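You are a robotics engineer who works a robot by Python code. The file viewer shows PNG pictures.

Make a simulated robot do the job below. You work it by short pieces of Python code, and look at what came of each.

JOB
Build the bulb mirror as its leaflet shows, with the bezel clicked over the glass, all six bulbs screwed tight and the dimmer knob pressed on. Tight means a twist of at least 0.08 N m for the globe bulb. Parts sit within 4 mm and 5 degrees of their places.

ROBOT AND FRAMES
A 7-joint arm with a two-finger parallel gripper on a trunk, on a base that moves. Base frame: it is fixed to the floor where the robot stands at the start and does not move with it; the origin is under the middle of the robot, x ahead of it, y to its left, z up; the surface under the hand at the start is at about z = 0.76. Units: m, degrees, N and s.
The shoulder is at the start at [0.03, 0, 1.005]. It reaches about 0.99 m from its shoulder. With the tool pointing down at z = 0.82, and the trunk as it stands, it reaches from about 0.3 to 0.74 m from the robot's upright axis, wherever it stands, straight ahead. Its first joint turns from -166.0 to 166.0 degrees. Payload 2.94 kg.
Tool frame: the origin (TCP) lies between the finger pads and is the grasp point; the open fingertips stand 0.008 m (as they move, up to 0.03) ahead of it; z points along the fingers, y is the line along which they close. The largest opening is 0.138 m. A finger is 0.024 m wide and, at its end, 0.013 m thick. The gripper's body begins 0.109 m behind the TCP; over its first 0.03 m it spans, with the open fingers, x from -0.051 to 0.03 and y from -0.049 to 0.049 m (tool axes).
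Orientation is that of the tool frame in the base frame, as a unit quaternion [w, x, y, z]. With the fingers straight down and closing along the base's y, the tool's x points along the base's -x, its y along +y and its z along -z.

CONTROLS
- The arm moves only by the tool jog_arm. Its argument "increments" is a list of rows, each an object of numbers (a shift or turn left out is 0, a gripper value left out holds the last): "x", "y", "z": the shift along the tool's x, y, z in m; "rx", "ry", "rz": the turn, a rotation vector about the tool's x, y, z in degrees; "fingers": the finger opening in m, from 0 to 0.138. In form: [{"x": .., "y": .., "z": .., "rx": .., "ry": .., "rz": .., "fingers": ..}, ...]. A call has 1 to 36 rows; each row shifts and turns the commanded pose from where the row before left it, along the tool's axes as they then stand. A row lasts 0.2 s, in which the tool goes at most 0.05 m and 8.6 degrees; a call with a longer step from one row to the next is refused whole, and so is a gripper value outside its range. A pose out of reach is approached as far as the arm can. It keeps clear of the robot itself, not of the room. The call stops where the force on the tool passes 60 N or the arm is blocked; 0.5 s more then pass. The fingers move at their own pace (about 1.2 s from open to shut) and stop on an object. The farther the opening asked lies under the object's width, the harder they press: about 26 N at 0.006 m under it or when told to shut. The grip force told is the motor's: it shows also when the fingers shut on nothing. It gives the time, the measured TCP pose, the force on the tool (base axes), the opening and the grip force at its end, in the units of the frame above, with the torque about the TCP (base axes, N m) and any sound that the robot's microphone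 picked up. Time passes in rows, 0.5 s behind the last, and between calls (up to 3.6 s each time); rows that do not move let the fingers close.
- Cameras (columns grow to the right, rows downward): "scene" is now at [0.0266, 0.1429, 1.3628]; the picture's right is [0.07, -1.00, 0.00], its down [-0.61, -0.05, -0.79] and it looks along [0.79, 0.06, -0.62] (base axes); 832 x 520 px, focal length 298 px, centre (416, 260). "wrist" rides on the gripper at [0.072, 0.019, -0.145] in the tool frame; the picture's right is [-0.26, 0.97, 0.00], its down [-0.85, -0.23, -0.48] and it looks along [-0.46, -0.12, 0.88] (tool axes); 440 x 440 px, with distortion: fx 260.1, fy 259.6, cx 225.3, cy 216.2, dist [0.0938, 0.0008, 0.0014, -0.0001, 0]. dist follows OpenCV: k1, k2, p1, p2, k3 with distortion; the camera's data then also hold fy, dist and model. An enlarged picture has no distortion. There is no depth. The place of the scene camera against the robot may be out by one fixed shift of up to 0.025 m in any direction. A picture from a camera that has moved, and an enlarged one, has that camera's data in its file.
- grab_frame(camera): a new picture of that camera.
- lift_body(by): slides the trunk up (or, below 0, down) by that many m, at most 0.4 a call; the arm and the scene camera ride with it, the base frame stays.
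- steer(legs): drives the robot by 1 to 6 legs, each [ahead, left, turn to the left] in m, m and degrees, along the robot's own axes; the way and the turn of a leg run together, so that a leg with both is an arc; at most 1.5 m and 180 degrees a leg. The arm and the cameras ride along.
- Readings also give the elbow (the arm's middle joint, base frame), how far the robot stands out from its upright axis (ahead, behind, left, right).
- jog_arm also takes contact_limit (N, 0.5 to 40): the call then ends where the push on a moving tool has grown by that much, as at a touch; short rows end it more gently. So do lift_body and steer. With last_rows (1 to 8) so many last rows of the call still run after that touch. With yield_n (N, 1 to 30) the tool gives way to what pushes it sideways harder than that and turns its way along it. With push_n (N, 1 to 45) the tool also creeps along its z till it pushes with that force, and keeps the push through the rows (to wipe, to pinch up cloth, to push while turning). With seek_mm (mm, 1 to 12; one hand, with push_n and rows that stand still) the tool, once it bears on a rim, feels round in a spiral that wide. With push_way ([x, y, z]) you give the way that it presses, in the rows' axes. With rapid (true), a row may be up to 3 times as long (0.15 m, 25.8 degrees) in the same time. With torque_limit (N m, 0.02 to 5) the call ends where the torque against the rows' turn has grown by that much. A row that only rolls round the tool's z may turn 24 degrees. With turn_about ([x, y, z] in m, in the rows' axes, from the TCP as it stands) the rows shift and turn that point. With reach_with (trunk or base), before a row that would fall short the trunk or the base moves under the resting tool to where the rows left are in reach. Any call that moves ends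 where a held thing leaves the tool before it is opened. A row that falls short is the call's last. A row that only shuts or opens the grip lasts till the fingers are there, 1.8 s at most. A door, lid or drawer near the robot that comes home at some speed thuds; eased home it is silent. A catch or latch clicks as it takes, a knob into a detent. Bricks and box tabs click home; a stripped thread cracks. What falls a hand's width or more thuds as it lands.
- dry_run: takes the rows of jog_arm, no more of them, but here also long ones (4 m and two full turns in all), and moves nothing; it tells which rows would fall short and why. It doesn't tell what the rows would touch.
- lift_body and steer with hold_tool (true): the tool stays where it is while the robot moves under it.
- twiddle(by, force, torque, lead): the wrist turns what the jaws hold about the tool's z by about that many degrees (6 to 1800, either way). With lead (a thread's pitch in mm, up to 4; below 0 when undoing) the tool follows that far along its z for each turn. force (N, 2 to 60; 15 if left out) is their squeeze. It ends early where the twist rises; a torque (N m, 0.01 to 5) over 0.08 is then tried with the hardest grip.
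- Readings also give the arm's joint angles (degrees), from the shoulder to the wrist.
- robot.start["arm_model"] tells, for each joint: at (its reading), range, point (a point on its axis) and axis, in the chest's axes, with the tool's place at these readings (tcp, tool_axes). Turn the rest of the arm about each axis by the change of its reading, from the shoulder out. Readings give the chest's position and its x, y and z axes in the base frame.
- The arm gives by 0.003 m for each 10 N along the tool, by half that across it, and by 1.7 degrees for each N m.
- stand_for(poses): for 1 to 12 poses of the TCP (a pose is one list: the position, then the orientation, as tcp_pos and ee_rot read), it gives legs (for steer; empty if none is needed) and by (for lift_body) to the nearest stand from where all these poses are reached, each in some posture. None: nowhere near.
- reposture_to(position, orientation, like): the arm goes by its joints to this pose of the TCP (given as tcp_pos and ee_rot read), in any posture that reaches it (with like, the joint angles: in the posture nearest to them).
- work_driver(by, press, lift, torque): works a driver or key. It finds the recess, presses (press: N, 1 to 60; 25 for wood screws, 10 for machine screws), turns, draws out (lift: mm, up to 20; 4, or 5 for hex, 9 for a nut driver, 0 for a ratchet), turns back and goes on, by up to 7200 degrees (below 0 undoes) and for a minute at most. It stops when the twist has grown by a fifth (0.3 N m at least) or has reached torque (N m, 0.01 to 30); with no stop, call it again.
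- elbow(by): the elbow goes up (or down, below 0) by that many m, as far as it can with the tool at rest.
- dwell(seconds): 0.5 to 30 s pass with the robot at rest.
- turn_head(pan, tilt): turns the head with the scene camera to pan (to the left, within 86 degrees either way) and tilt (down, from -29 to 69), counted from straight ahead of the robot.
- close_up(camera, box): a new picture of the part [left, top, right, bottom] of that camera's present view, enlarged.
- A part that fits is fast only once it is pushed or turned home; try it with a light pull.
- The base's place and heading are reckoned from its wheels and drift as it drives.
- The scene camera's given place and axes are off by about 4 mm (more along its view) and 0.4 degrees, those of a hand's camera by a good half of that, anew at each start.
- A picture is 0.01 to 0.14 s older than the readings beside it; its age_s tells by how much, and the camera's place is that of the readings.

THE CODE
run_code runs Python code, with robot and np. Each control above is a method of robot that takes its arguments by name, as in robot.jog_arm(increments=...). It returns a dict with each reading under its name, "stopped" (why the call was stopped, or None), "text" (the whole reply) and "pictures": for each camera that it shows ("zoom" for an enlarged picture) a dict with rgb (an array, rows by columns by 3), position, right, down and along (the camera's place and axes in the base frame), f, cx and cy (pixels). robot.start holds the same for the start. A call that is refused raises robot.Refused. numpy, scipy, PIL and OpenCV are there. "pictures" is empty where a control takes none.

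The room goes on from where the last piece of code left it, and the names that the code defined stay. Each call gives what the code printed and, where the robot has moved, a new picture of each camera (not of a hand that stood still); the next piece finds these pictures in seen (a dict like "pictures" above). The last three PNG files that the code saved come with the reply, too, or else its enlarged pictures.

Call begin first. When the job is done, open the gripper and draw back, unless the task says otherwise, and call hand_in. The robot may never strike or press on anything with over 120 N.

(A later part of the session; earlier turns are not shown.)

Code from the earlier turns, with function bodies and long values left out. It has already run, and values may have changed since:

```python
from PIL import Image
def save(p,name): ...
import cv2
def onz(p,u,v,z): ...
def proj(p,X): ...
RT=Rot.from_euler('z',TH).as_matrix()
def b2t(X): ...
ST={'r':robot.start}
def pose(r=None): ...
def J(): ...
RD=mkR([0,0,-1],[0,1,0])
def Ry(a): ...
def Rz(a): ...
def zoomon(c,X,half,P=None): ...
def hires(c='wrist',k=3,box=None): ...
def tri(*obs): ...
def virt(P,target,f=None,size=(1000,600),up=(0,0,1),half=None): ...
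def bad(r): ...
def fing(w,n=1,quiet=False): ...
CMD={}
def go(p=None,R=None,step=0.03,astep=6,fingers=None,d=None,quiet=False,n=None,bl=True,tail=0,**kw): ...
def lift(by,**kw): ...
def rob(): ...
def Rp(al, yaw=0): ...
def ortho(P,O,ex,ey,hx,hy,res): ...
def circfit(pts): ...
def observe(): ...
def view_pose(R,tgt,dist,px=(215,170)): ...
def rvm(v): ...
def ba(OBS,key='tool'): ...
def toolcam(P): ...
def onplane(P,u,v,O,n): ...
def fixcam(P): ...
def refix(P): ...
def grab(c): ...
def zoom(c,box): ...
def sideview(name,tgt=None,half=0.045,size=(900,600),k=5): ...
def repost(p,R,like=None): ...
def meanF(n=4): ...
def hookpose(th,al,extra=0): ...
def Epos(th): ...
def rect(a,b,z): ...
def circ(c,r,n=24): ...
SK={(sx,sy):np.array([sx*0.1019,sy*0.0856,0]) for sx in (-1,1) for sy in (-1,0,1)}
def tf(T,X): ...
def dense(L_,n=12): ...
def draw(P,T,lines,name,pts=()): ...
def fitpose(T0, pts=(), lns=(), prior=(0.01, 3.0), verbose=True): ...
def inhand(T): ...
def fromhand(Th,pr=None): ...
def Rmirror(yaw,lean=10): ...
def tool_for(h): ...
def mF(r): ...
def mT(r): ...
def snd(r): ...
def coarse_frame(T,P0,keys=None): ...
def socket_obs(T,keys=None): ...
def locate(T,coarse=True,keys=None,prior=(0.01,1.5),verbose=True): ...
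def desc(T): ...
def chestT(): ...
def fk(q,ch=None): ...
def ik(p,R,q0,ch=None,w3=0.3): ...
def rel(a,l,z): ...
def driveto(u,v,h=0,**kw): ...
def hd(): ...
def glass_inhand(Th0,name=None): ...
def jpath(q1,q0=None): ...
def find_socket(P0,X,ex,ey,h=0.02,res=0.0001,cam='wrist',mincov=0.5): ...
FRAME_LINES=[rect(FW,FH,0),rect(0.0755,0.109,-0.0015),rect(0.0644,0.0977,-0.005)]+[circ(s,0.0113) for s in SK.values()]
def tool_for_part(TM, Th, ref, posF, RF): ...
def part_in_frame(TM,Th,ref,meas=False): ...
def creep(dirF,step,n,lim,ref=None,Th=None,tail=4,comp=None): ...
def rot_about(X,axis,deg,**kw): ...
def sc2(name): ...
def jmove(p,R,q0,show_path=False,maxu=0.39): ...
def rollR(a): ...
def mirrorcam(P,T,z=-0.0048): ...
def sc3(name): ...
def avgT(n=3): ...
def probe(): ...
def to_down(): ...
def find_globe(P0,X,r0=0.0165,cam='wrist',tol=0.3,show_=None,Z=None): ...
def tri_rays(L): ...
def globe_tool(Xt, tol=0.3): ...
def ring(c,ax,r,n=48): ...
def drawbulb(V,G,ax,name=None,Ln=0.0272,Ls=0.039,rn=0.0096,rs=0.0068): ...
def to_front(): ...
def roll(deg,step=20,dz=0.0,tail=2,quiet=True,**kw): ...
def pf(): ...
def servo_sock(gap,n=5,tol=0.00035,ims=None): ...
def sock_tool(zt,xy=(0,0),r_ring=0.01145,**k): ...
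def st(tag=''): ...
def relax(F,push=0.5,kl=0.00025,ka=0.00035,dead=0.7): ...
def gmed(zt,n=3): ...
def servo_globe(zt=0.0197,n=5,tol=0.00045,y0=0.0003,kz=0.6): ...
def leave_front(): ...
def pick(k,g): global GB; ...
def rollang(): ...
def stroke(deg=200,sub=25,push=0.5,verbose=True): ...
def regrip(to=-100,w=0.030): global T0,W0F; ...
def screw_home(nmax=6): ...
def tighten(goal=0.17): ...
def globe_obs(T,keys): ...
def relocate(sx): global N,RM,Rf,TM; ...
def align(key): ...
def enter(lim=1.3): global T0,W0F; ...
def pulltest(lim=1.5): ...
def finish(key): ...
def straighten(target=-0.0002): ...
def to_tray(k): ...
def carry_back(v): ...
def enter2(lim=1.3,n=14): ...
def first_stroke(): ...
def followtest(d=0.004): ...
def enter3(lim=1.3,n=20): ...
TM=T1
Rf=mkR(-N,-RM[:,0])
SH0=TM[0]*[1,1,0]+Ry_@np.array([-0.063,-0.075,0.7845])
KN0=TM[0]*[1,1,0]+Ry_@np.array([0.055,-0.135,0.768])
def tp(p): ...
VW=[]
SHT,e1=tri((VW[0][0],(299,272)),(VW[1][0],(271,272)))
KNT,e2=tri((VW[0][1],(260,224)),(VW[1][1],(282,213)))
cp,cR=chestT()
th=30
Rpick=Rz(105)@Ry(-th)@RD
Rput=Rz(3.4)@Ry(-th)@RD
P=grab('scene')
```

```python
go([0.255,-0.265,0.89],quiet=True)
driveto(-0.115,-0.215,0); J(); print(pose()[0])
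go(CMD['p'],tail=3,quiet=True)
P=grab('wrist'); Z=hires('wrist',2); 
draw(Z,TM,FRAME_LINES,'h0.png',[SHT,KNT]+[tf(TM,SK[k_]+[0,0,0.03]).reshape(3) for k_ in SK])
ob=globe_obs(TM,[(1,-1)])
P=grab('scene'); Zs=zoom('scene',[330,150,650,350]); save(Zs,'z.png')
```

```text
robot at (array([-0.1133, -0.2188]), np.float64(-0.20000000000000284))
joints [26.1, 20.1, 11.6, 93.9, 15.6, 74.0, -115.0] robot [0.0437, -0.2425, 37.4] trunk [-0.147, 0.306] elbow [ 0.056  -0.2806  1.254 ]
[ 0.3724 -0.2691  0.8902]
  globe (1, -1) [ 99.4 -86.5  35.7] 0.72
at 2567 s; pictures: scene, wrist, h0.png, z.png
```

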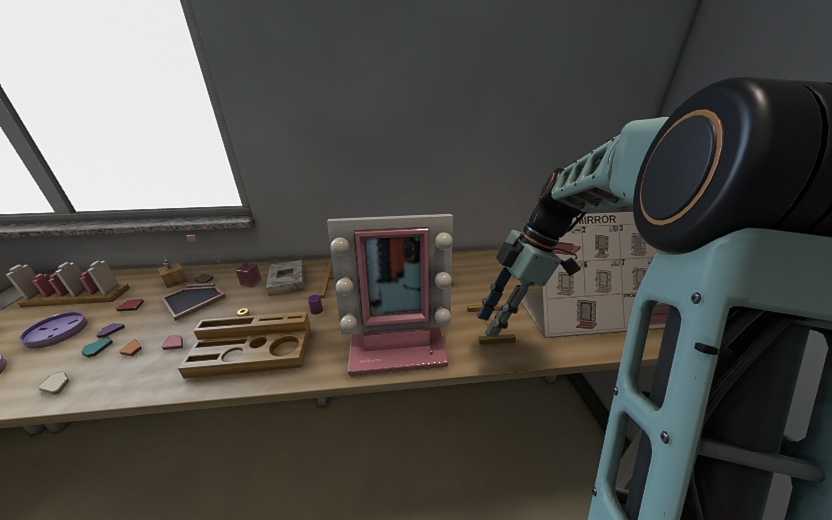

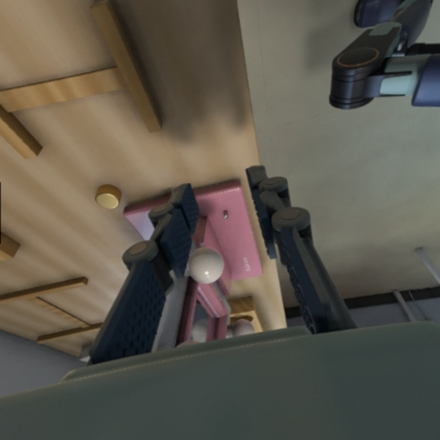

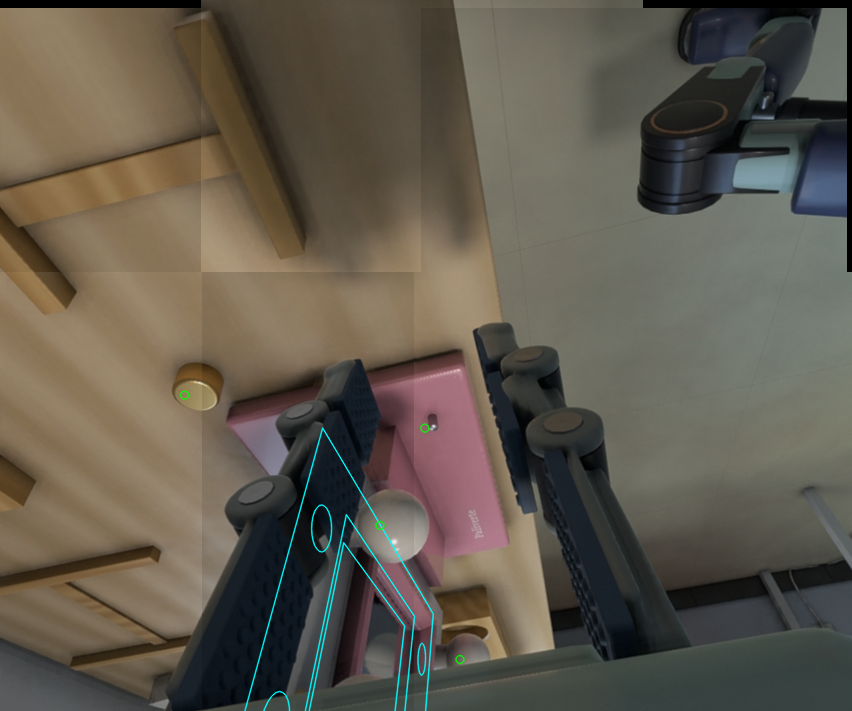

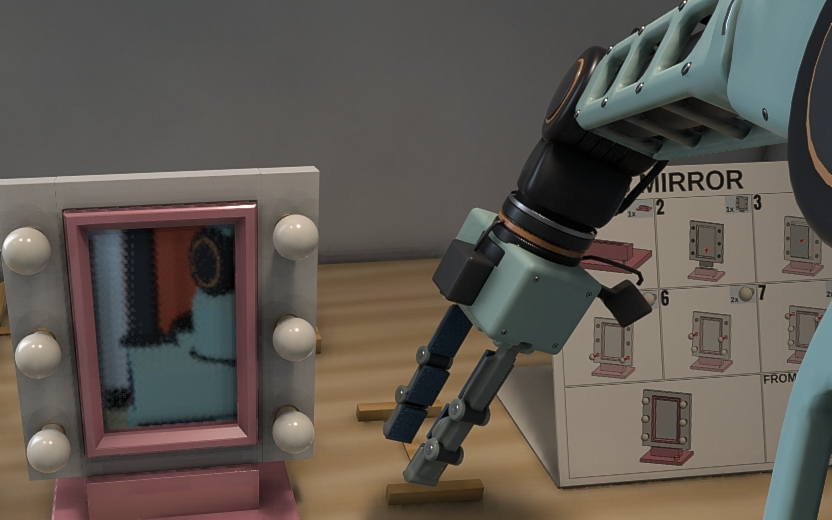

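```python
TM=(TM[0]+[-0.006,0.002,0],TM[1])
go([0.38,-0.243,0.88],quiet=True)
r=go([0.508,-0.243,0.865],step=0.01,contact_limit=3,tail=0); assert not bad(r); J()
go(CMD['p'],tail=3,quiet=True)
KN1=np.array([0.508,-0.196,0.775])
P=grab('wrist'); Zk=zoomon('wrist',KN1,0.03,P)
O=ortho(Zk,KN1,[0,-1,0],[-1,0,0],0.03,0.03,0.0001); Image.fromarray(O).save('o.png')
Zs=zoom('scene',[380,130,660,305]); save(Zs,'z.png')
```

```text
p [ 0.5072 -0.242   0.866 ] z [-0.029  0.343 -0.939] y [-0.997 -0.08   0.002] F [0.4 0.3 0.2] T [ 0.   -0.03  0.01] w 0.0397 g 0.0
joints [17.4, 42.1, 12.2, 62.5, 11.6, 80.8, -105.1] robot [0.0442, -0.2422, 37.4] trunk [-0.147, 0.306] elbow [ 0.1691 -0.2931  1.1744]
at 2575 s; pictures: scene, wrist, o.png, z.png
```

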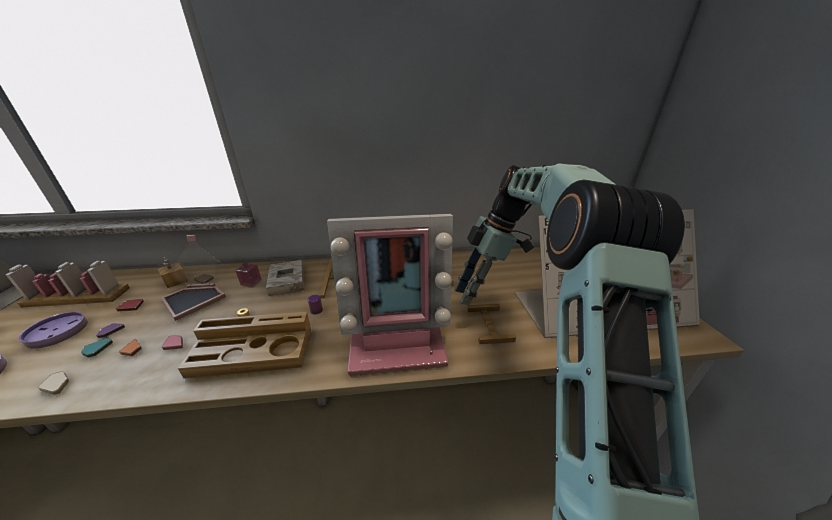

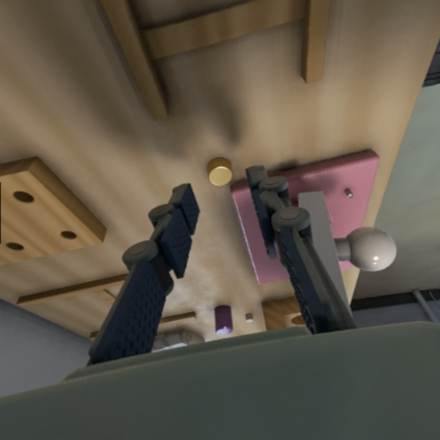

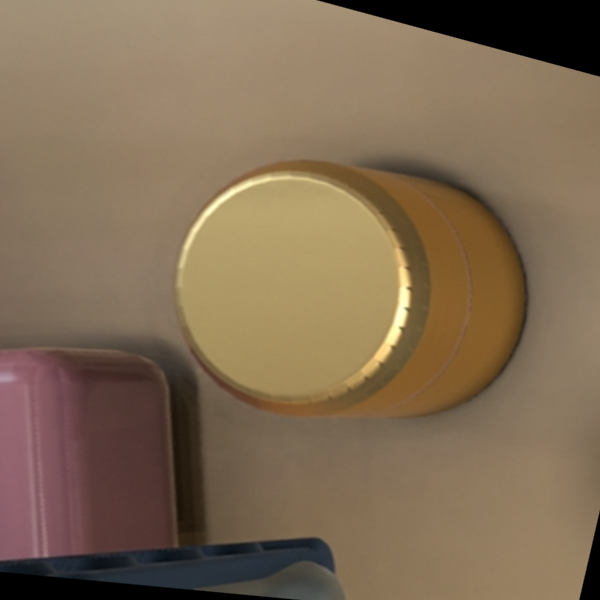

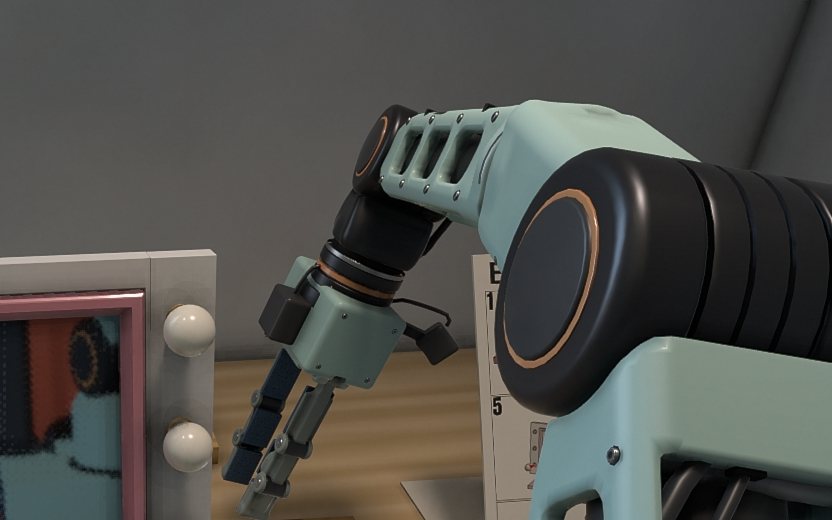

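```python
KN=np.array([0.5094,-0.1949,0.760]); TH_=28
Rpick=Rz(95)@Ry(-TH_)@RD; zt=Rpick[:,2]; hdir=Rz(95)@np.array([1,0,0.])
Mtip=KN+hdir*0.004+[0,0,0.0068]; Pg=Mtip-0.0297*zt; print(Pg)
r=go(Pg+[0,0,0.032]-hdir*0.012,Rpick,step=0.008,fingers=0.038,contact_limit=3); assert not bad(r); J()
go(Pg+[0,0,0.018]-hdir*0.003,step=0.004,tail=3)
P=grab('wrist'); Zk=zoomon('wrist',KN+[0,0,0.012],0.035,P)
O=ortho(Zk,KN+[0,0,0.015],[0,-1,0],[-1,0,0],0.035,0.035,0.0001); cv2.circle(O,(350,350),113,(0,255,0),1); Image.fromarray(O).save('o.png')
Zs=zoom('scene',[380,130,660,305]); save(Zs,'z.png')
```

```text
[ 0.5103 -0.2048  0.793 ]
 p [ 0.5102 -0.217   0.8252] z [-0.041  0.469 -0.882] y [-0.996 -0.089 -0.002] F [1.5 0.5 0.4] T [-0.03  0.04 -0.03] w 0.0383 g 0.1
joints [19.8, 46.2, 15.4, 65.2, 16.8, 77.1, -108.4] robot [0.0442, -0.2422, 37.4] trunk [-0.147, 0.306] elbow [ 0.1844 -0.3088  1.154 ]
 p [ 0.5109 -0.2073  0.8104] z [-0.04   0.467 -0.883] y [-0.996 -0.089 -0.002] F [0.1 0.6 0.2] T [-0.01  0.05  0.01] w 0.0383 g 0.0 Fmean [-0.36 -0.32  0.03]
at 2579 s; pictures: scene, wrist, o.png, z.png
```

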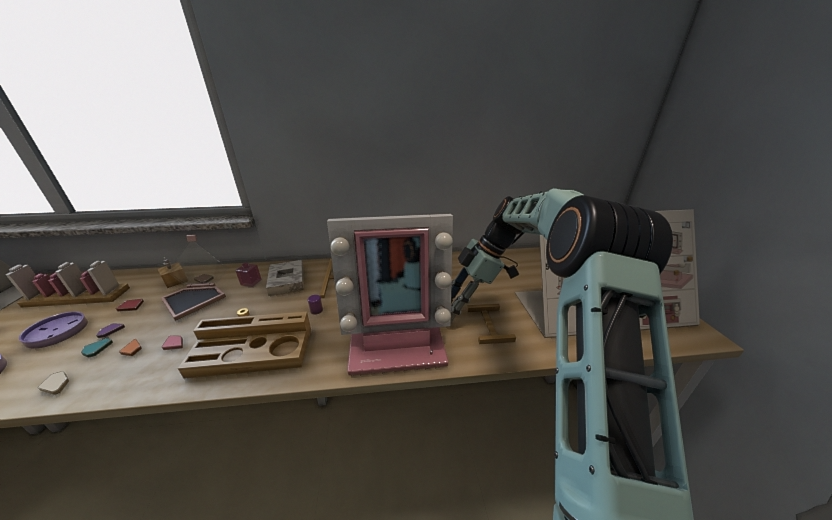

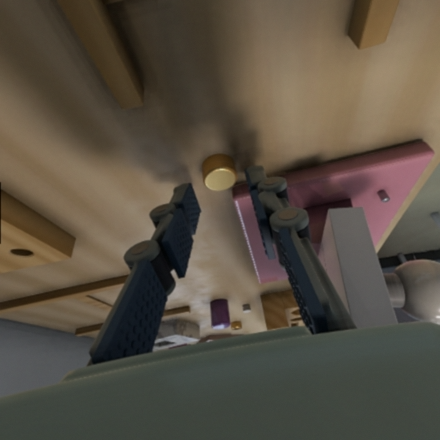

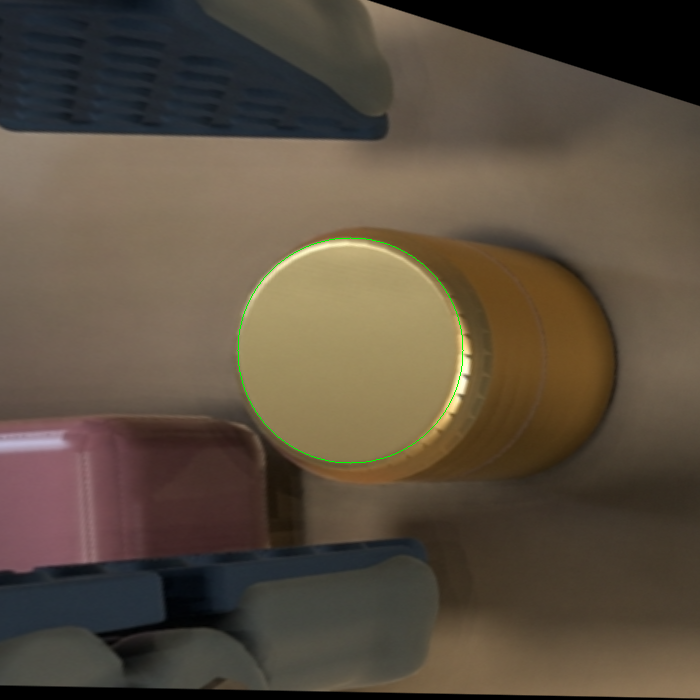

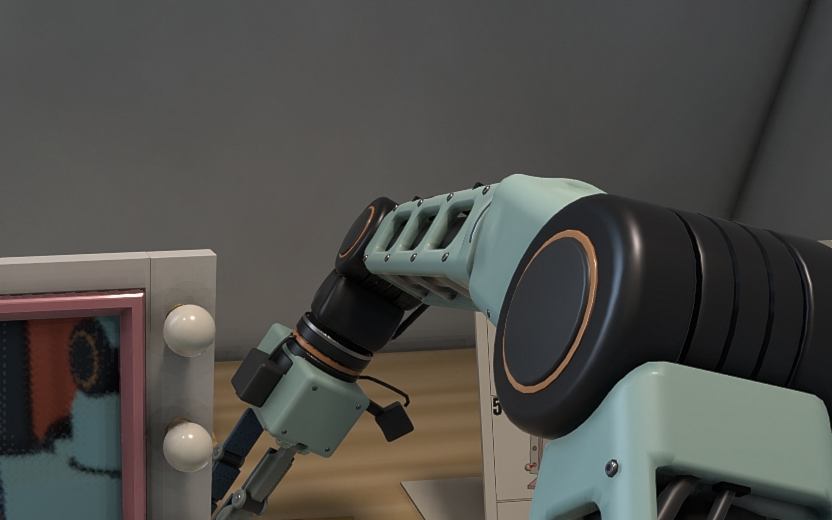

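```python
r=go(Pg+[0,0,0.004],step=0.003,tail=3); W0F,T0=avgT(4)
for i in range(9):
    go(CMD['p']-[0,0,0.0007],step=0.00035,tail=3,bl=False,quiet=True); F,T=avgT(2); F=F-W0F; print(((CMD['p']-Pg)*1000).round(1),F.round(1))
    if np.linalg.norm(F)>1.2: break
go(CMD['p']+[0,0,0.0012],step=0.0006,tail=3,bl=False); print(avgT(2)[0]-W0F)
A=zoom('wrist',[180,150,260,230]); 
r=fing(0.031,n=2); r=fing(0.018,n=4); print(avgT(3)[0]-W0F,snd(r))
B=zoom('wrist',[180,150,260,230]); Image.fromarray(np.hstack([A['rgb'],B['rgb']]).astype(np.uint8)).save('z.png')
Rgr=CMD['R'].copy(); Pgr=CMD['p'].copy()
```

```text
p [ 0.51   -0.2059  0.7965] z [-0.04   0.467 -0.883] y [-0.996 -0.089 -0.002] F [-0.4  0.6 -0.2] T [-0.01  0.01  0.  ] w 0.0383 g 0.0 Fmean [-0.11 -0.17  0.09]
[-0.1 -0.3  3.2] [ 0.   0.1 -0.1]
[-0.1 -0.3  2.5] [ 0.3 -0.   0.5]
[-0.1 -0.3  1.8] [-0.2 -0.   0.3]
[-0.1 -0.3  1.1] [0.  0.6 0.3]
[-0.1 -0.3  0.4] [0.2 0.4 0.2]
[-0.1 -0.3 -0.3] [-0.1  0.3  0.4]
[-0.1 -0.3 -1. ] [0.4 0.1 0.1]
[-0.1 -0.3 -1.7] [0.5 0.2 2.2]
 p [ 0.5082 -0.2062  0.7924] z [-0.04   0.467 -0.883] y [-0.996 -0.089 -0.002] F [-0.1 -0.  -0.2] T [-0.02 -0.03  0.05] w 0.0383 g 0.1 Fmean [0.04 0.38 0.3 ]
[0.2215 0.2302 0.33  ]
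 p [ 0.5083 -0.2062  0.7924] z [-0.04   0.467 -0.883] y [-0.996 -0.089 -0.002] F [-0.2  0.6  0. ] T [ 0.01 -0.01  0.  ] w 0.0312 g 0.1 Fmean [-0.3  -0.37 -0.1 ]
 p [ 0.5083 -0.2062  0.7924] z [-0.04   0.467 -0.883] y [-0.996 -0.089 -0.002] F [-0.3 -0.  -0.6] T [0.02 0.01 0.  ] w 0.026 g 25.3 Fmean [ 0.12  0.14 -0.08]
[0.2485 0.2325 0.175 ] []
at 2605 s; pictures: scene, wrist, z.png
```

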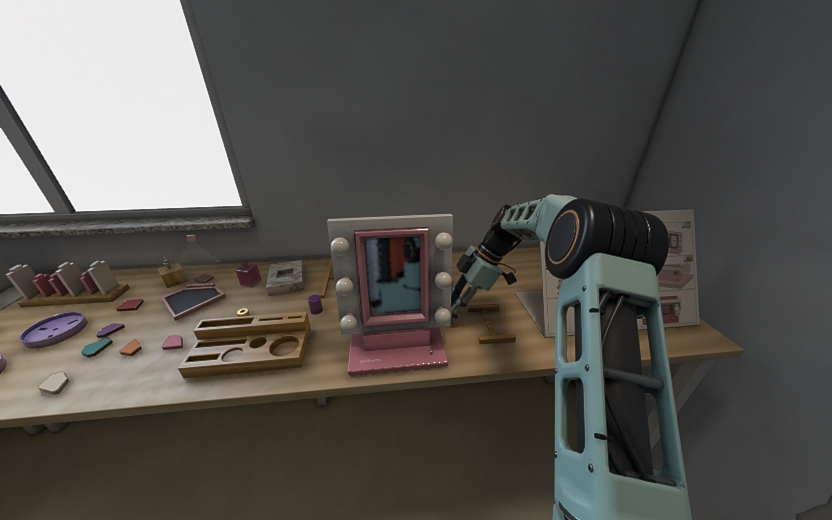

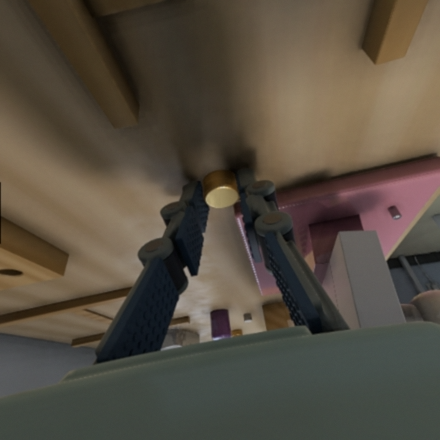

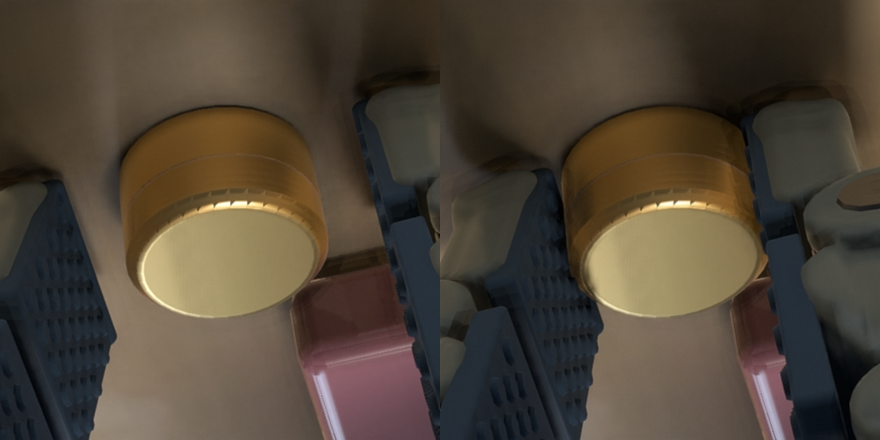

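```python
def knob_view(name=None,h=0.022,res=0.00008):
    Q=toolcam(zoom('wrist',[180,150,260,230]))
    O=ortho(Q,KT_top,KAX[:,0],KAX[:,1],h,h,res); n=int(h/res); cv2.circle(O,(n,n),int(round(0.0113/res)),(0,255,0),1)
    if name: Image.fromarray(O).save(name)
    return O,Q
KAX=Rgr.T@np.stack([hdir,np.cross([0,0,1],hdir),[0,0,1.]],1)   # knob axes in tool: lead dir, side, up
KT_top=Rgr.T@(KN+[0,0,0.015]-Pgr); print(KT_top*1000,KAX.round(3))
O1,Q1=knob_view()
r=go(CMD['p']+[0,0,0.008]-hdir*0.002,step=0.002,tail=2); r=go(CMD['p']+[0,0,0.025]-hdir*0.012,step=0.006,tail=2); print(snd(r))
O2,Q2=knob_view()
r=go([0.508,-0.243,0.865],Rz(95)@Ry(-20)@RD,step=0.01,contact_limit=3); assert not bad(r)
r=go([0.38,-0.245,0.88],step=0.02); r=go([0.30,-0.25,0.89],step=0.02); J()
driveto(-0.25,-0.215,0)
Rput=Rz(3.4)@Ry(-TH_)@RD
r=go([0.28,-0.20,0.88],Rput,tail=2); J()
O3,Q3=knob_view(); Image.fromarray(np.hstack([O1,O2,O3])).save('o.png')
```

```text
[-0.7929 -0.0691 20.2337] [[-0.883 -0.002 -0.47 ]
 [-0.001  1.    -0.001]
 [ 0.47  -0.001 -0.883]]
 p [ 0.5106 -0.2071  0.801 ] z [-0.04   0.467 -0.883] y [-0.996 -0.089 -0.002] F [-0.   0.6 -0.3] T [0.   0.04 0.01] w 0.026 g 25.8 Fmean [ 0.5   0.01 -0.58]
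 p [ 0.5126 -0.2186  0.8251] z [-0.04   0.467 -0.883] y [-0.996 -0.089 -0.002] F [ 0.5 -0.  -0.1] T [ 0.    0.   -0.03] w 0.026 g 25.3 Fmean [ 0.1  -0.28 -0.13]
[]
 p [ 0.5072 -0.244   0.8653] z [-0.026  0.34  -0.94 ] y [-0.996 -0.084 -0.002] F [0.2 1.2 0.7] T [-0.    0.01  0.01] w 0.026 g 25.5
 p [ 0.378  -0.2455  0.8802] z [-0.025  0.341 -0.94 ] y [-0.996 -0.084 -0.004] F [ 0.7 -0.6 -0.7] T [ 0.02 -0.03 -0.02] w 0.026 g 25.4
 p [ 0.2992 -0.251   0.8897] z [-0.026  0.343 -0.939] y [-0.996 -0.084 -0.003] F [ 0.2 -1.3 -0.5] T [-0.01  0.01  0.01] w 0.026 g 25.2
joints [29.9, 8.6, 13.4, 109.4, 17.8, 70.6, -118.6] robot [0.0442, -0.2421, 37.4] trunk [-0.147, 0.306] elbow [-0.0063 -0.2563  1.2803]
robot at (array([-0.2537, -0.2119]), np.float64(-0.10000000000000142))
 p [ 0.2801 -0.2003  0.878 ] z [ 0.468  0.022 -0.884] y [-0.054  0.999 -0.004] F [-0.7  0.5  0.4] T [-0.01 -0.   -0.01] w 0.026 g 25.2 Fmean [ 0.05  0.09 -0.26]
joints [11.2, 5.1, 13.3, 118.4, -0.9, 28.8, -1.0] robot [-0.0722, -0.323, 37.5] trunk [-0.147, 0.306] elbow [-0.1565 -0.2168  1.2836]
at 2620 s; pictures: scene, wrist, o.png
```

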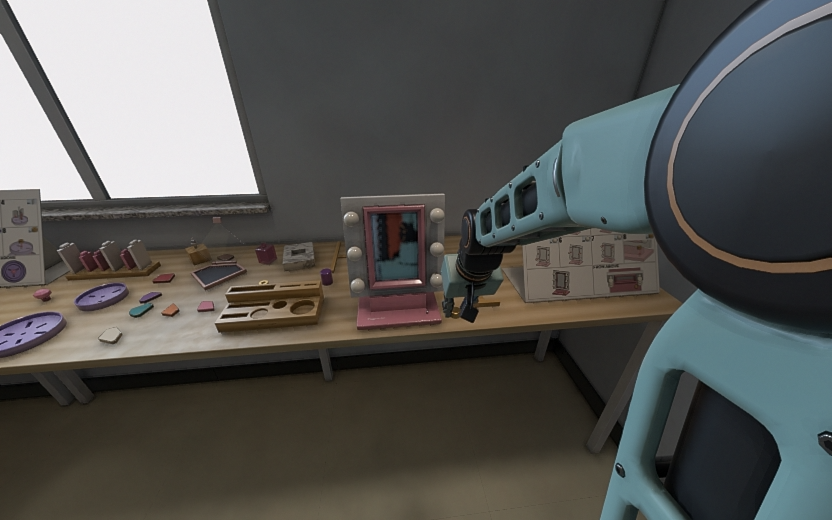

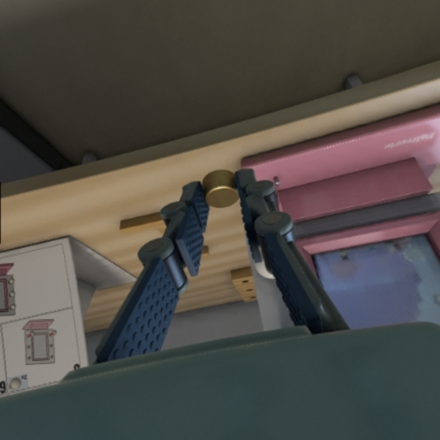

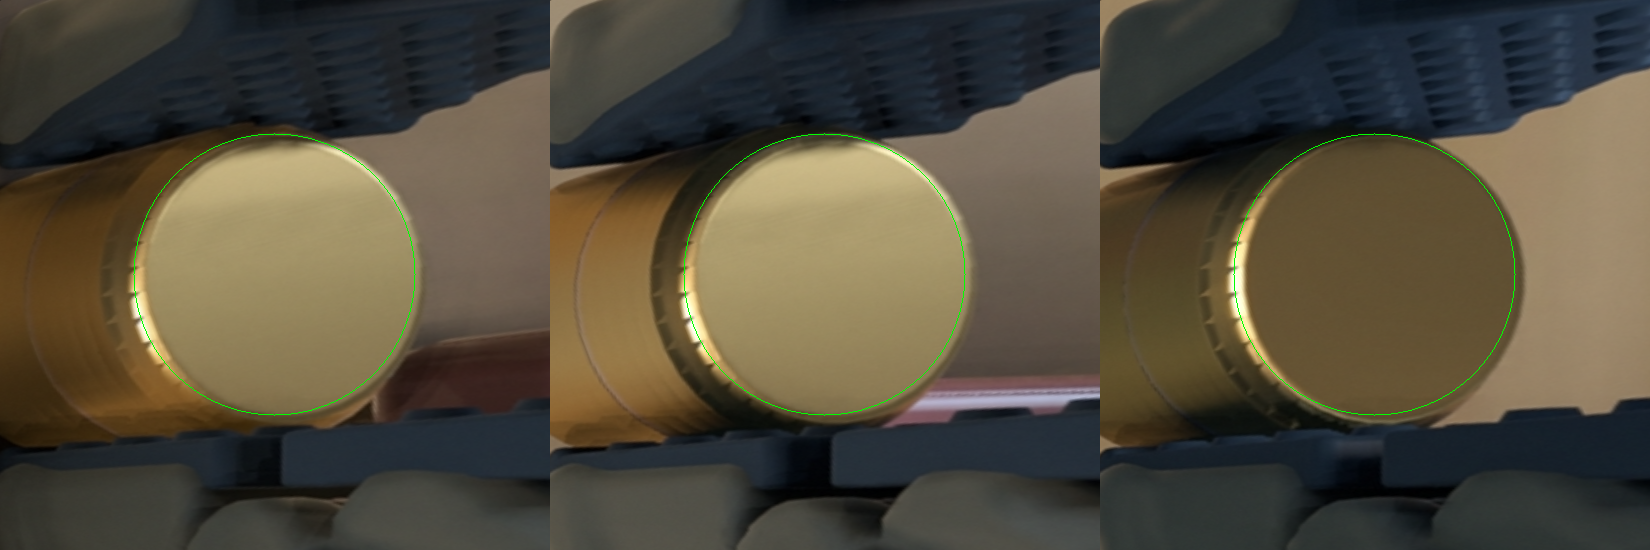

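```python
KT_top=KT_top+0.0004*KAX[:,0]+0.0004*KAX[:,1]; KB=KT_top-0.015*KAX[:,2]
Rput=np.stack([Rz(3.4)@[1,0,0.],Rz(3.4)@[0,1,0.],[0,0,1.]],1)@KAX.T
def kb(): return CMD['p']+CMD['R']@KB
def goK(X,**kw): return go(np.array(X)-Rput@KB,Rput,**kw)
SH=np.array([0.379,-0.143,0.7868])
r=goK(SH+[-0.025,0,0.035],step=0.02,tail=3); J()
P=grab('wrist'); Zk=zoomon('wrist',SH,0.03,P)
V=virt(Zk,SH-[0,0,0.005],half=0.02,size=(700,700)); save(V,'v.png')
ob=globe_obs(TM,[(1,-1)])
Zs=zoomon('scene',SH+[0,0,0.04],0.08); save(Zs,'z.png')
```

```text
p [ 0.3437 -0.1442  0.8539] z [ 0.464  0.03  -0.886] y [-0.068  0.998 -0.002] F [ 0.4 -0.5 -0.6] T [ 0.04 -0.01  0.  ] w 0.026 g 25.7 Fmean [-0.02  0.25 -0.2 ]
joints [1.6, 16.9, 11.8, 107.4, -12.1, 28.8, 14.0] robot [-0.0722, -0.323, 37.5] trunk [-0.147, 0.306] elbow [-0.0835 -0.2139  1.2653]
  globe (1, -1) [100.8 -84.9  29. ] 0.69
at 2622 s; pictures: scene, wrist, v.png, z.png
```

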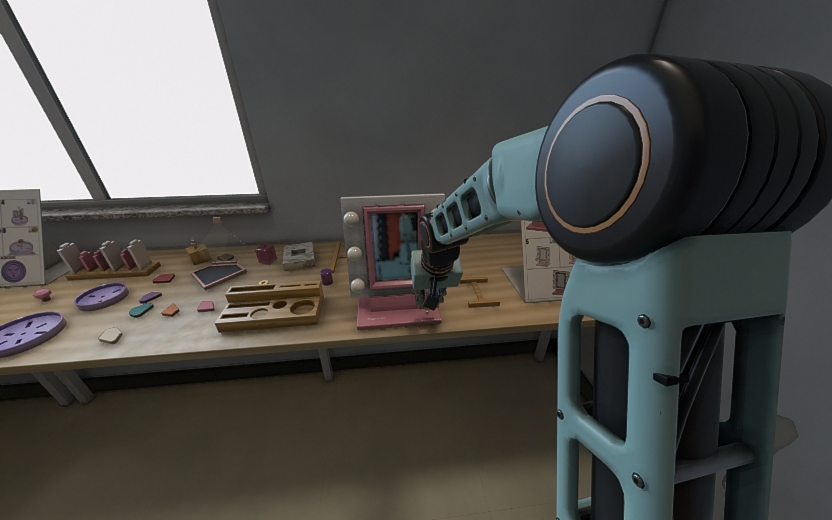

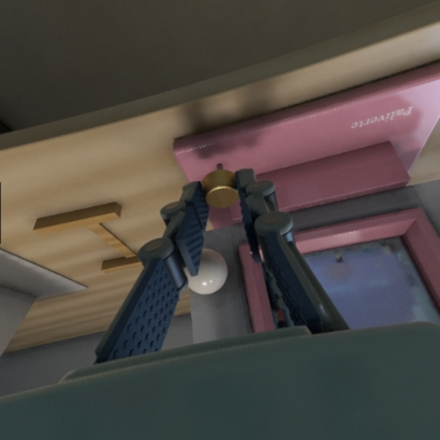

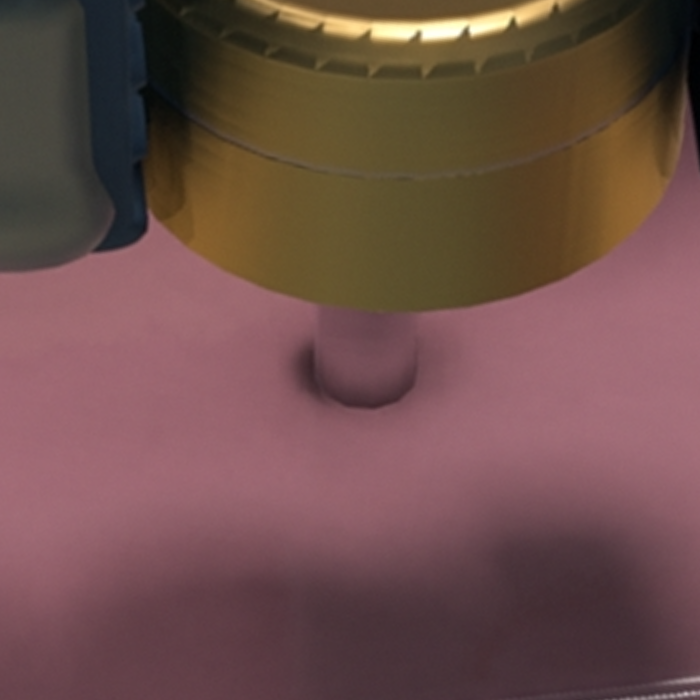

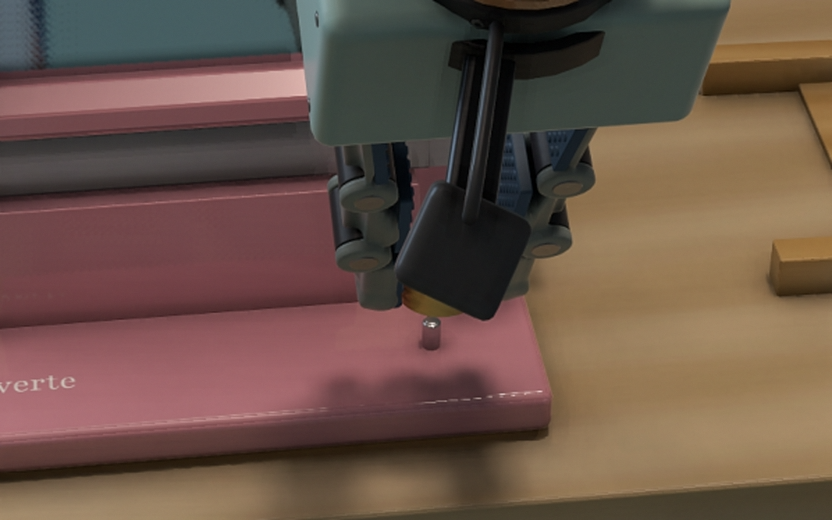

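```python
ZB=0.7768
ft=onz(V,366,372,ZB); print(ft); SH=np.r_[ft[:2],ZB+0.010]
def shaft_view(name=None):
    P=grab('wrist'); Zk=toolcam(zoom('wrist',[184,128,258,202]))
    # everything in tool coords; expected shaft straight under the knob's axis
    hgt=kb()[2]-ZB; up=CMD['R'].T@np.array([0,0,1.]); foot=KB-up*hgt
    V=virt(Zk,foot+up*0.007,half=0.016,size=(700,700),up=up)
    im=np.ascontiguousarray(V['rgb']).copy()
    for X in (ring(foot,up,0.00305,30),ring(foot+up*0.010,up,0.002,20),ring(KB,up,0.013,70)):
        for uv in proj(V,X): cv2.circle(im,tuple(np.round(uv).astype(int)),1,(0,255,255),-1)
    if name: Image.fromarray(im).save(name)
    return V,im,foot,up
r=goK(SH+[0,0,0.022],step=0.008,tail=3); V1_,im1,foot1,up1=shaft_view(); print(kb())
r=goK(SH+[0,0,0.008],step=0.004,tail=3); V2_,im2,foot2,up2=shaft_view(); print(kb())
Image.fromarray(np.hstack([im1,im2])).save('v.png')
Zs=zoomon('scene',SH+[0,0,0.03],0.08); save(Zs,'z.png')
```

```text
[ 0.3821 -0.1442  0.7768]
 p [ 0.3714 -0.1439  0.8393] z [ 0.469  0.035 -0.882] y [-0.065  0.998  0.005] F [-0.2 -0.1  0.2] T [0.   0.   0.01] w 0.026 g 25.1 Fmean [ 0.07 -0.04  0.15]
[ 0.3821 -0.1438  0.8083]
 p [ 0.3706 -0.1442  0.828 ] z [ 0.471  0.021 -0.882] y [-0.056  0.998 -0.006] F [-0.3 -0.  -0.1] T [-0.03  0.01  0.01] w 0.026 g 25.5 Fmean [-0.1  -0.02 -0.11]
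[ 0.3819 -0.144   0.795 ]
at 2625 s; pictures: scene, wrist, v.png, z.png
```

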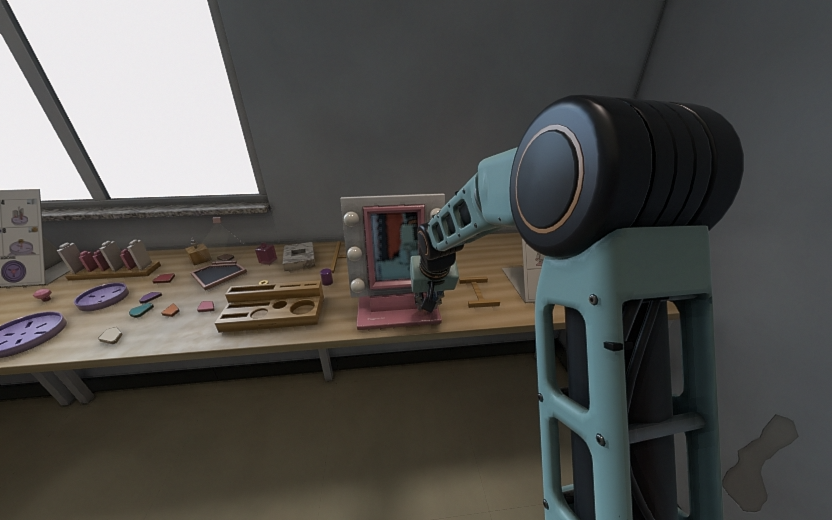

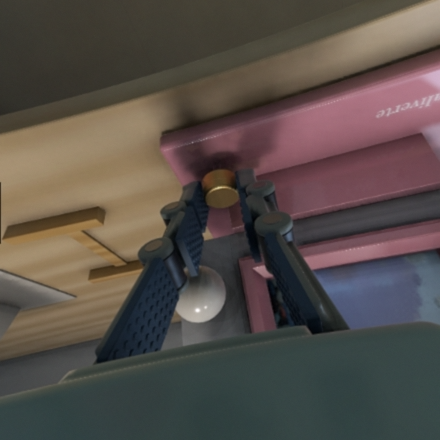

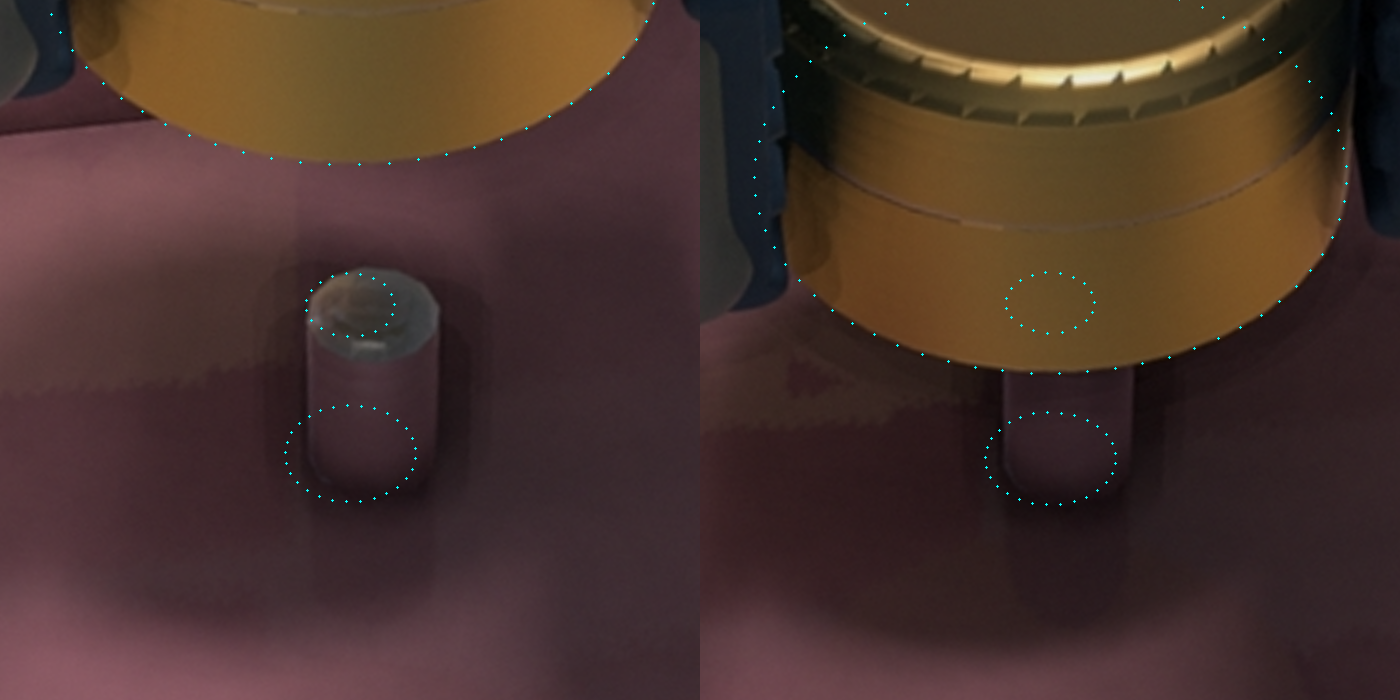

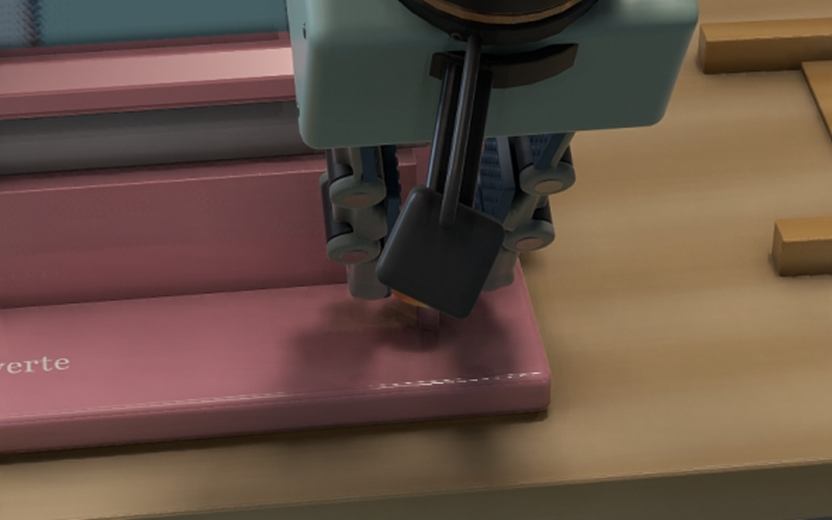

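```python
rgt=Rz(3.4)@np.array([0,-1,0.]); fwd=Rz(3.4)@np.array([1,0,0.])
go(CMD['p']+rgt*0.0008-[0,0,0.0055],step=0.002,tail=3,bl=False,quiet=True)
V1_,im1,_,_=shaft_view(); print(kb())
W0F,T0=avgT(5)
def kstep(d,tail=2):
    go(CMD['p']+np.array(d),step=0.0004,tail=tail,bl=False,quiet=True); s=snd(ST['r']); F,T=avgT(3); F=F-W0F; s+=snd(ST['r'])
    print(((kb()-[SH[0],SH[1],ZB])*1000).round(1),'F',F.round(1),'T',(T-T0).round(2),s or ''); return F,s
for i in range(8):
    F,s=kstep([0,0,-0.0006])
    if np.linalg.norm(F)>1.2: break
V2_,im2,_,_=shaft_view()
Image.fromarray(np.hstack([im1,im2])).save('v.png')
```

```text
[ 0.3819 -0.1448  0.7895]
[-0.2 -0.6 12.1] F [ 0.   0.1 -0.2] T [ 0.01 -0.01 -0.03] 
[-0.2 -0.6 11.5] F [-0.1  0.3  0.1] T [0.   0.   0.03] 
[-0.2 -0.6 10.9] F [0.  0.2 0. ] T [-0.01  0.    0.01] 
[-0.2 -0.6 10.3] F [-0.1  0.3  0.1] T [-0.02 -0.   -0.  ] 
[-0.2 -0.6  9.7] F [-0.   0.2  0.1] T [-0.01  0.01  0.01] 
[-0.2 -0.6  9.1] F [-0.   0.2  0.1] T [-0.02  0.02  0.01] 
[-0.2 -0.6  8.5] F [-0.5  0.7  1.6] T [ 0.01  0.01 -0.  ]
at 2645 s; pictures: scene, wrist, v.png
```

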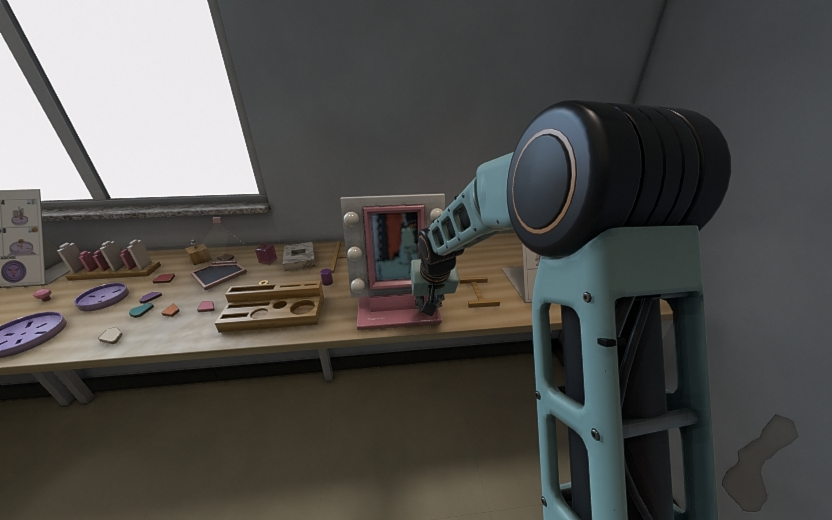

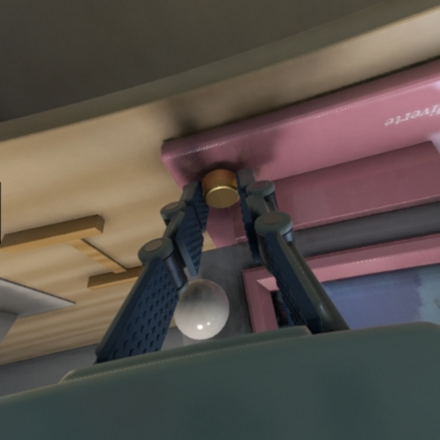

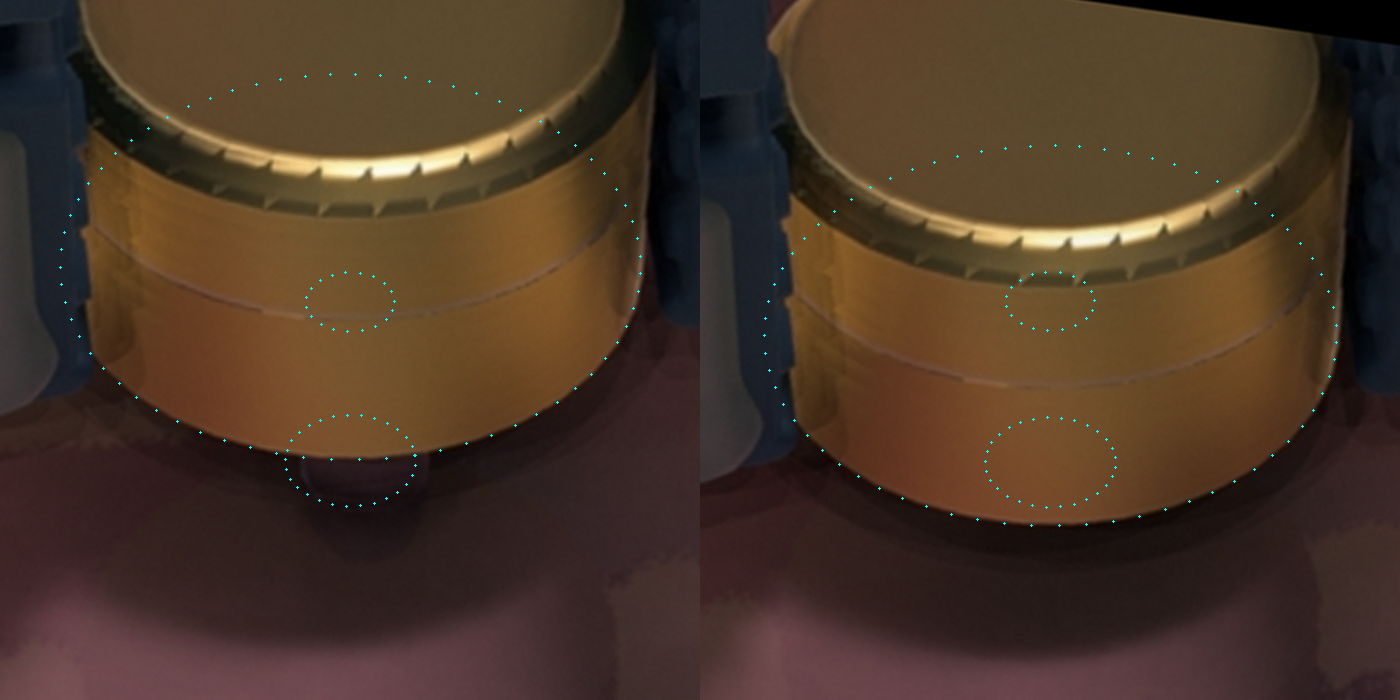

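```python
def descend(lim=6,n=22,dz=0.0005):
    F=np.zeros(3)
    for i in range(n):
        lat=np.where(np.abs(F[:2])>0.6,np.clip(F[:2]*0.00025,-0.0005,0.0005),0)
        F,s=kstep([lat[0],lat[1],-dz if np.linalg.norm(F[:2])<2.5 else 0])
        if F[2]>lim or s or kb()[2]-ZB<-0.003: return F,s
    return F,s
kstep([-0.0002,0.0003,0])
F,s=descend(6)
V2_,im2,_,_=shaft_view('v.png')
```

```text
[-0.4 -0.3  8.5] F [-1.9 -0.9  0.8] T [-0.04  0.03  0.01] 
[-0.4 -0.3  8. ] F [-0.9 -0.1  1.7] T [-0.02  0.02 -0.01] 
[-0.6 -0.3  7.5] F [-0.8 -0.2 -0.3] T [-0.02  0.04  0.01] 
[-0.8 -0.3  7. ] F [-0.7 -0.7 -0. ] T [-0.02  0.03 -0.02] 
[-1.  -0.5  6.5] F [-0.2  0.  -0.2] T [0.02 0.   0.02] 
[-1.  -0.5  6. ] F [-0.5 -0.   0.1] T [-0.    0.01  0.  ] 
[-1.  -0.5  5.5] F [-0.2 -0.1 -0. ] T [-0.03  0.    0.01] 
[-1.  -0.5  5. ] F [-0.1 -0.   0.1] T [-0.01  0.    0.01] 
[-1.  -0.5  4.5] F [-0.4  1.2 -0.1] T [0.05 0.01 0.02] 
[-1.  -0.2  4. ] F [-3.   0.8  1. ] T [0.01 0.09 0.  ] 
[-1.5  0.   4. ] F [-0.9  0.3 -0. ] T [0.   0.03 0.01] 
[-1.7  0.   3.5] F [0.8 0.4 0.1] T [ 0.01 -0.03  0.01] 
[-1.5  0.   3. ] F [ 0.3  0.1 -0. ] T [ 0.01 -0.01 -0.01] 
[-1.5  0.   2.5] F [ 0.4 -1.5  0. ] T [-0.04 -0.01  0.01] 
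[-1.5 -0.3  2. ] F [ 0.5 -1.7  0.6] T [-0.04 -0.04  0.  ] ['heard: snap']
at 2681 s; pictures: scene, wrist, v.png
```

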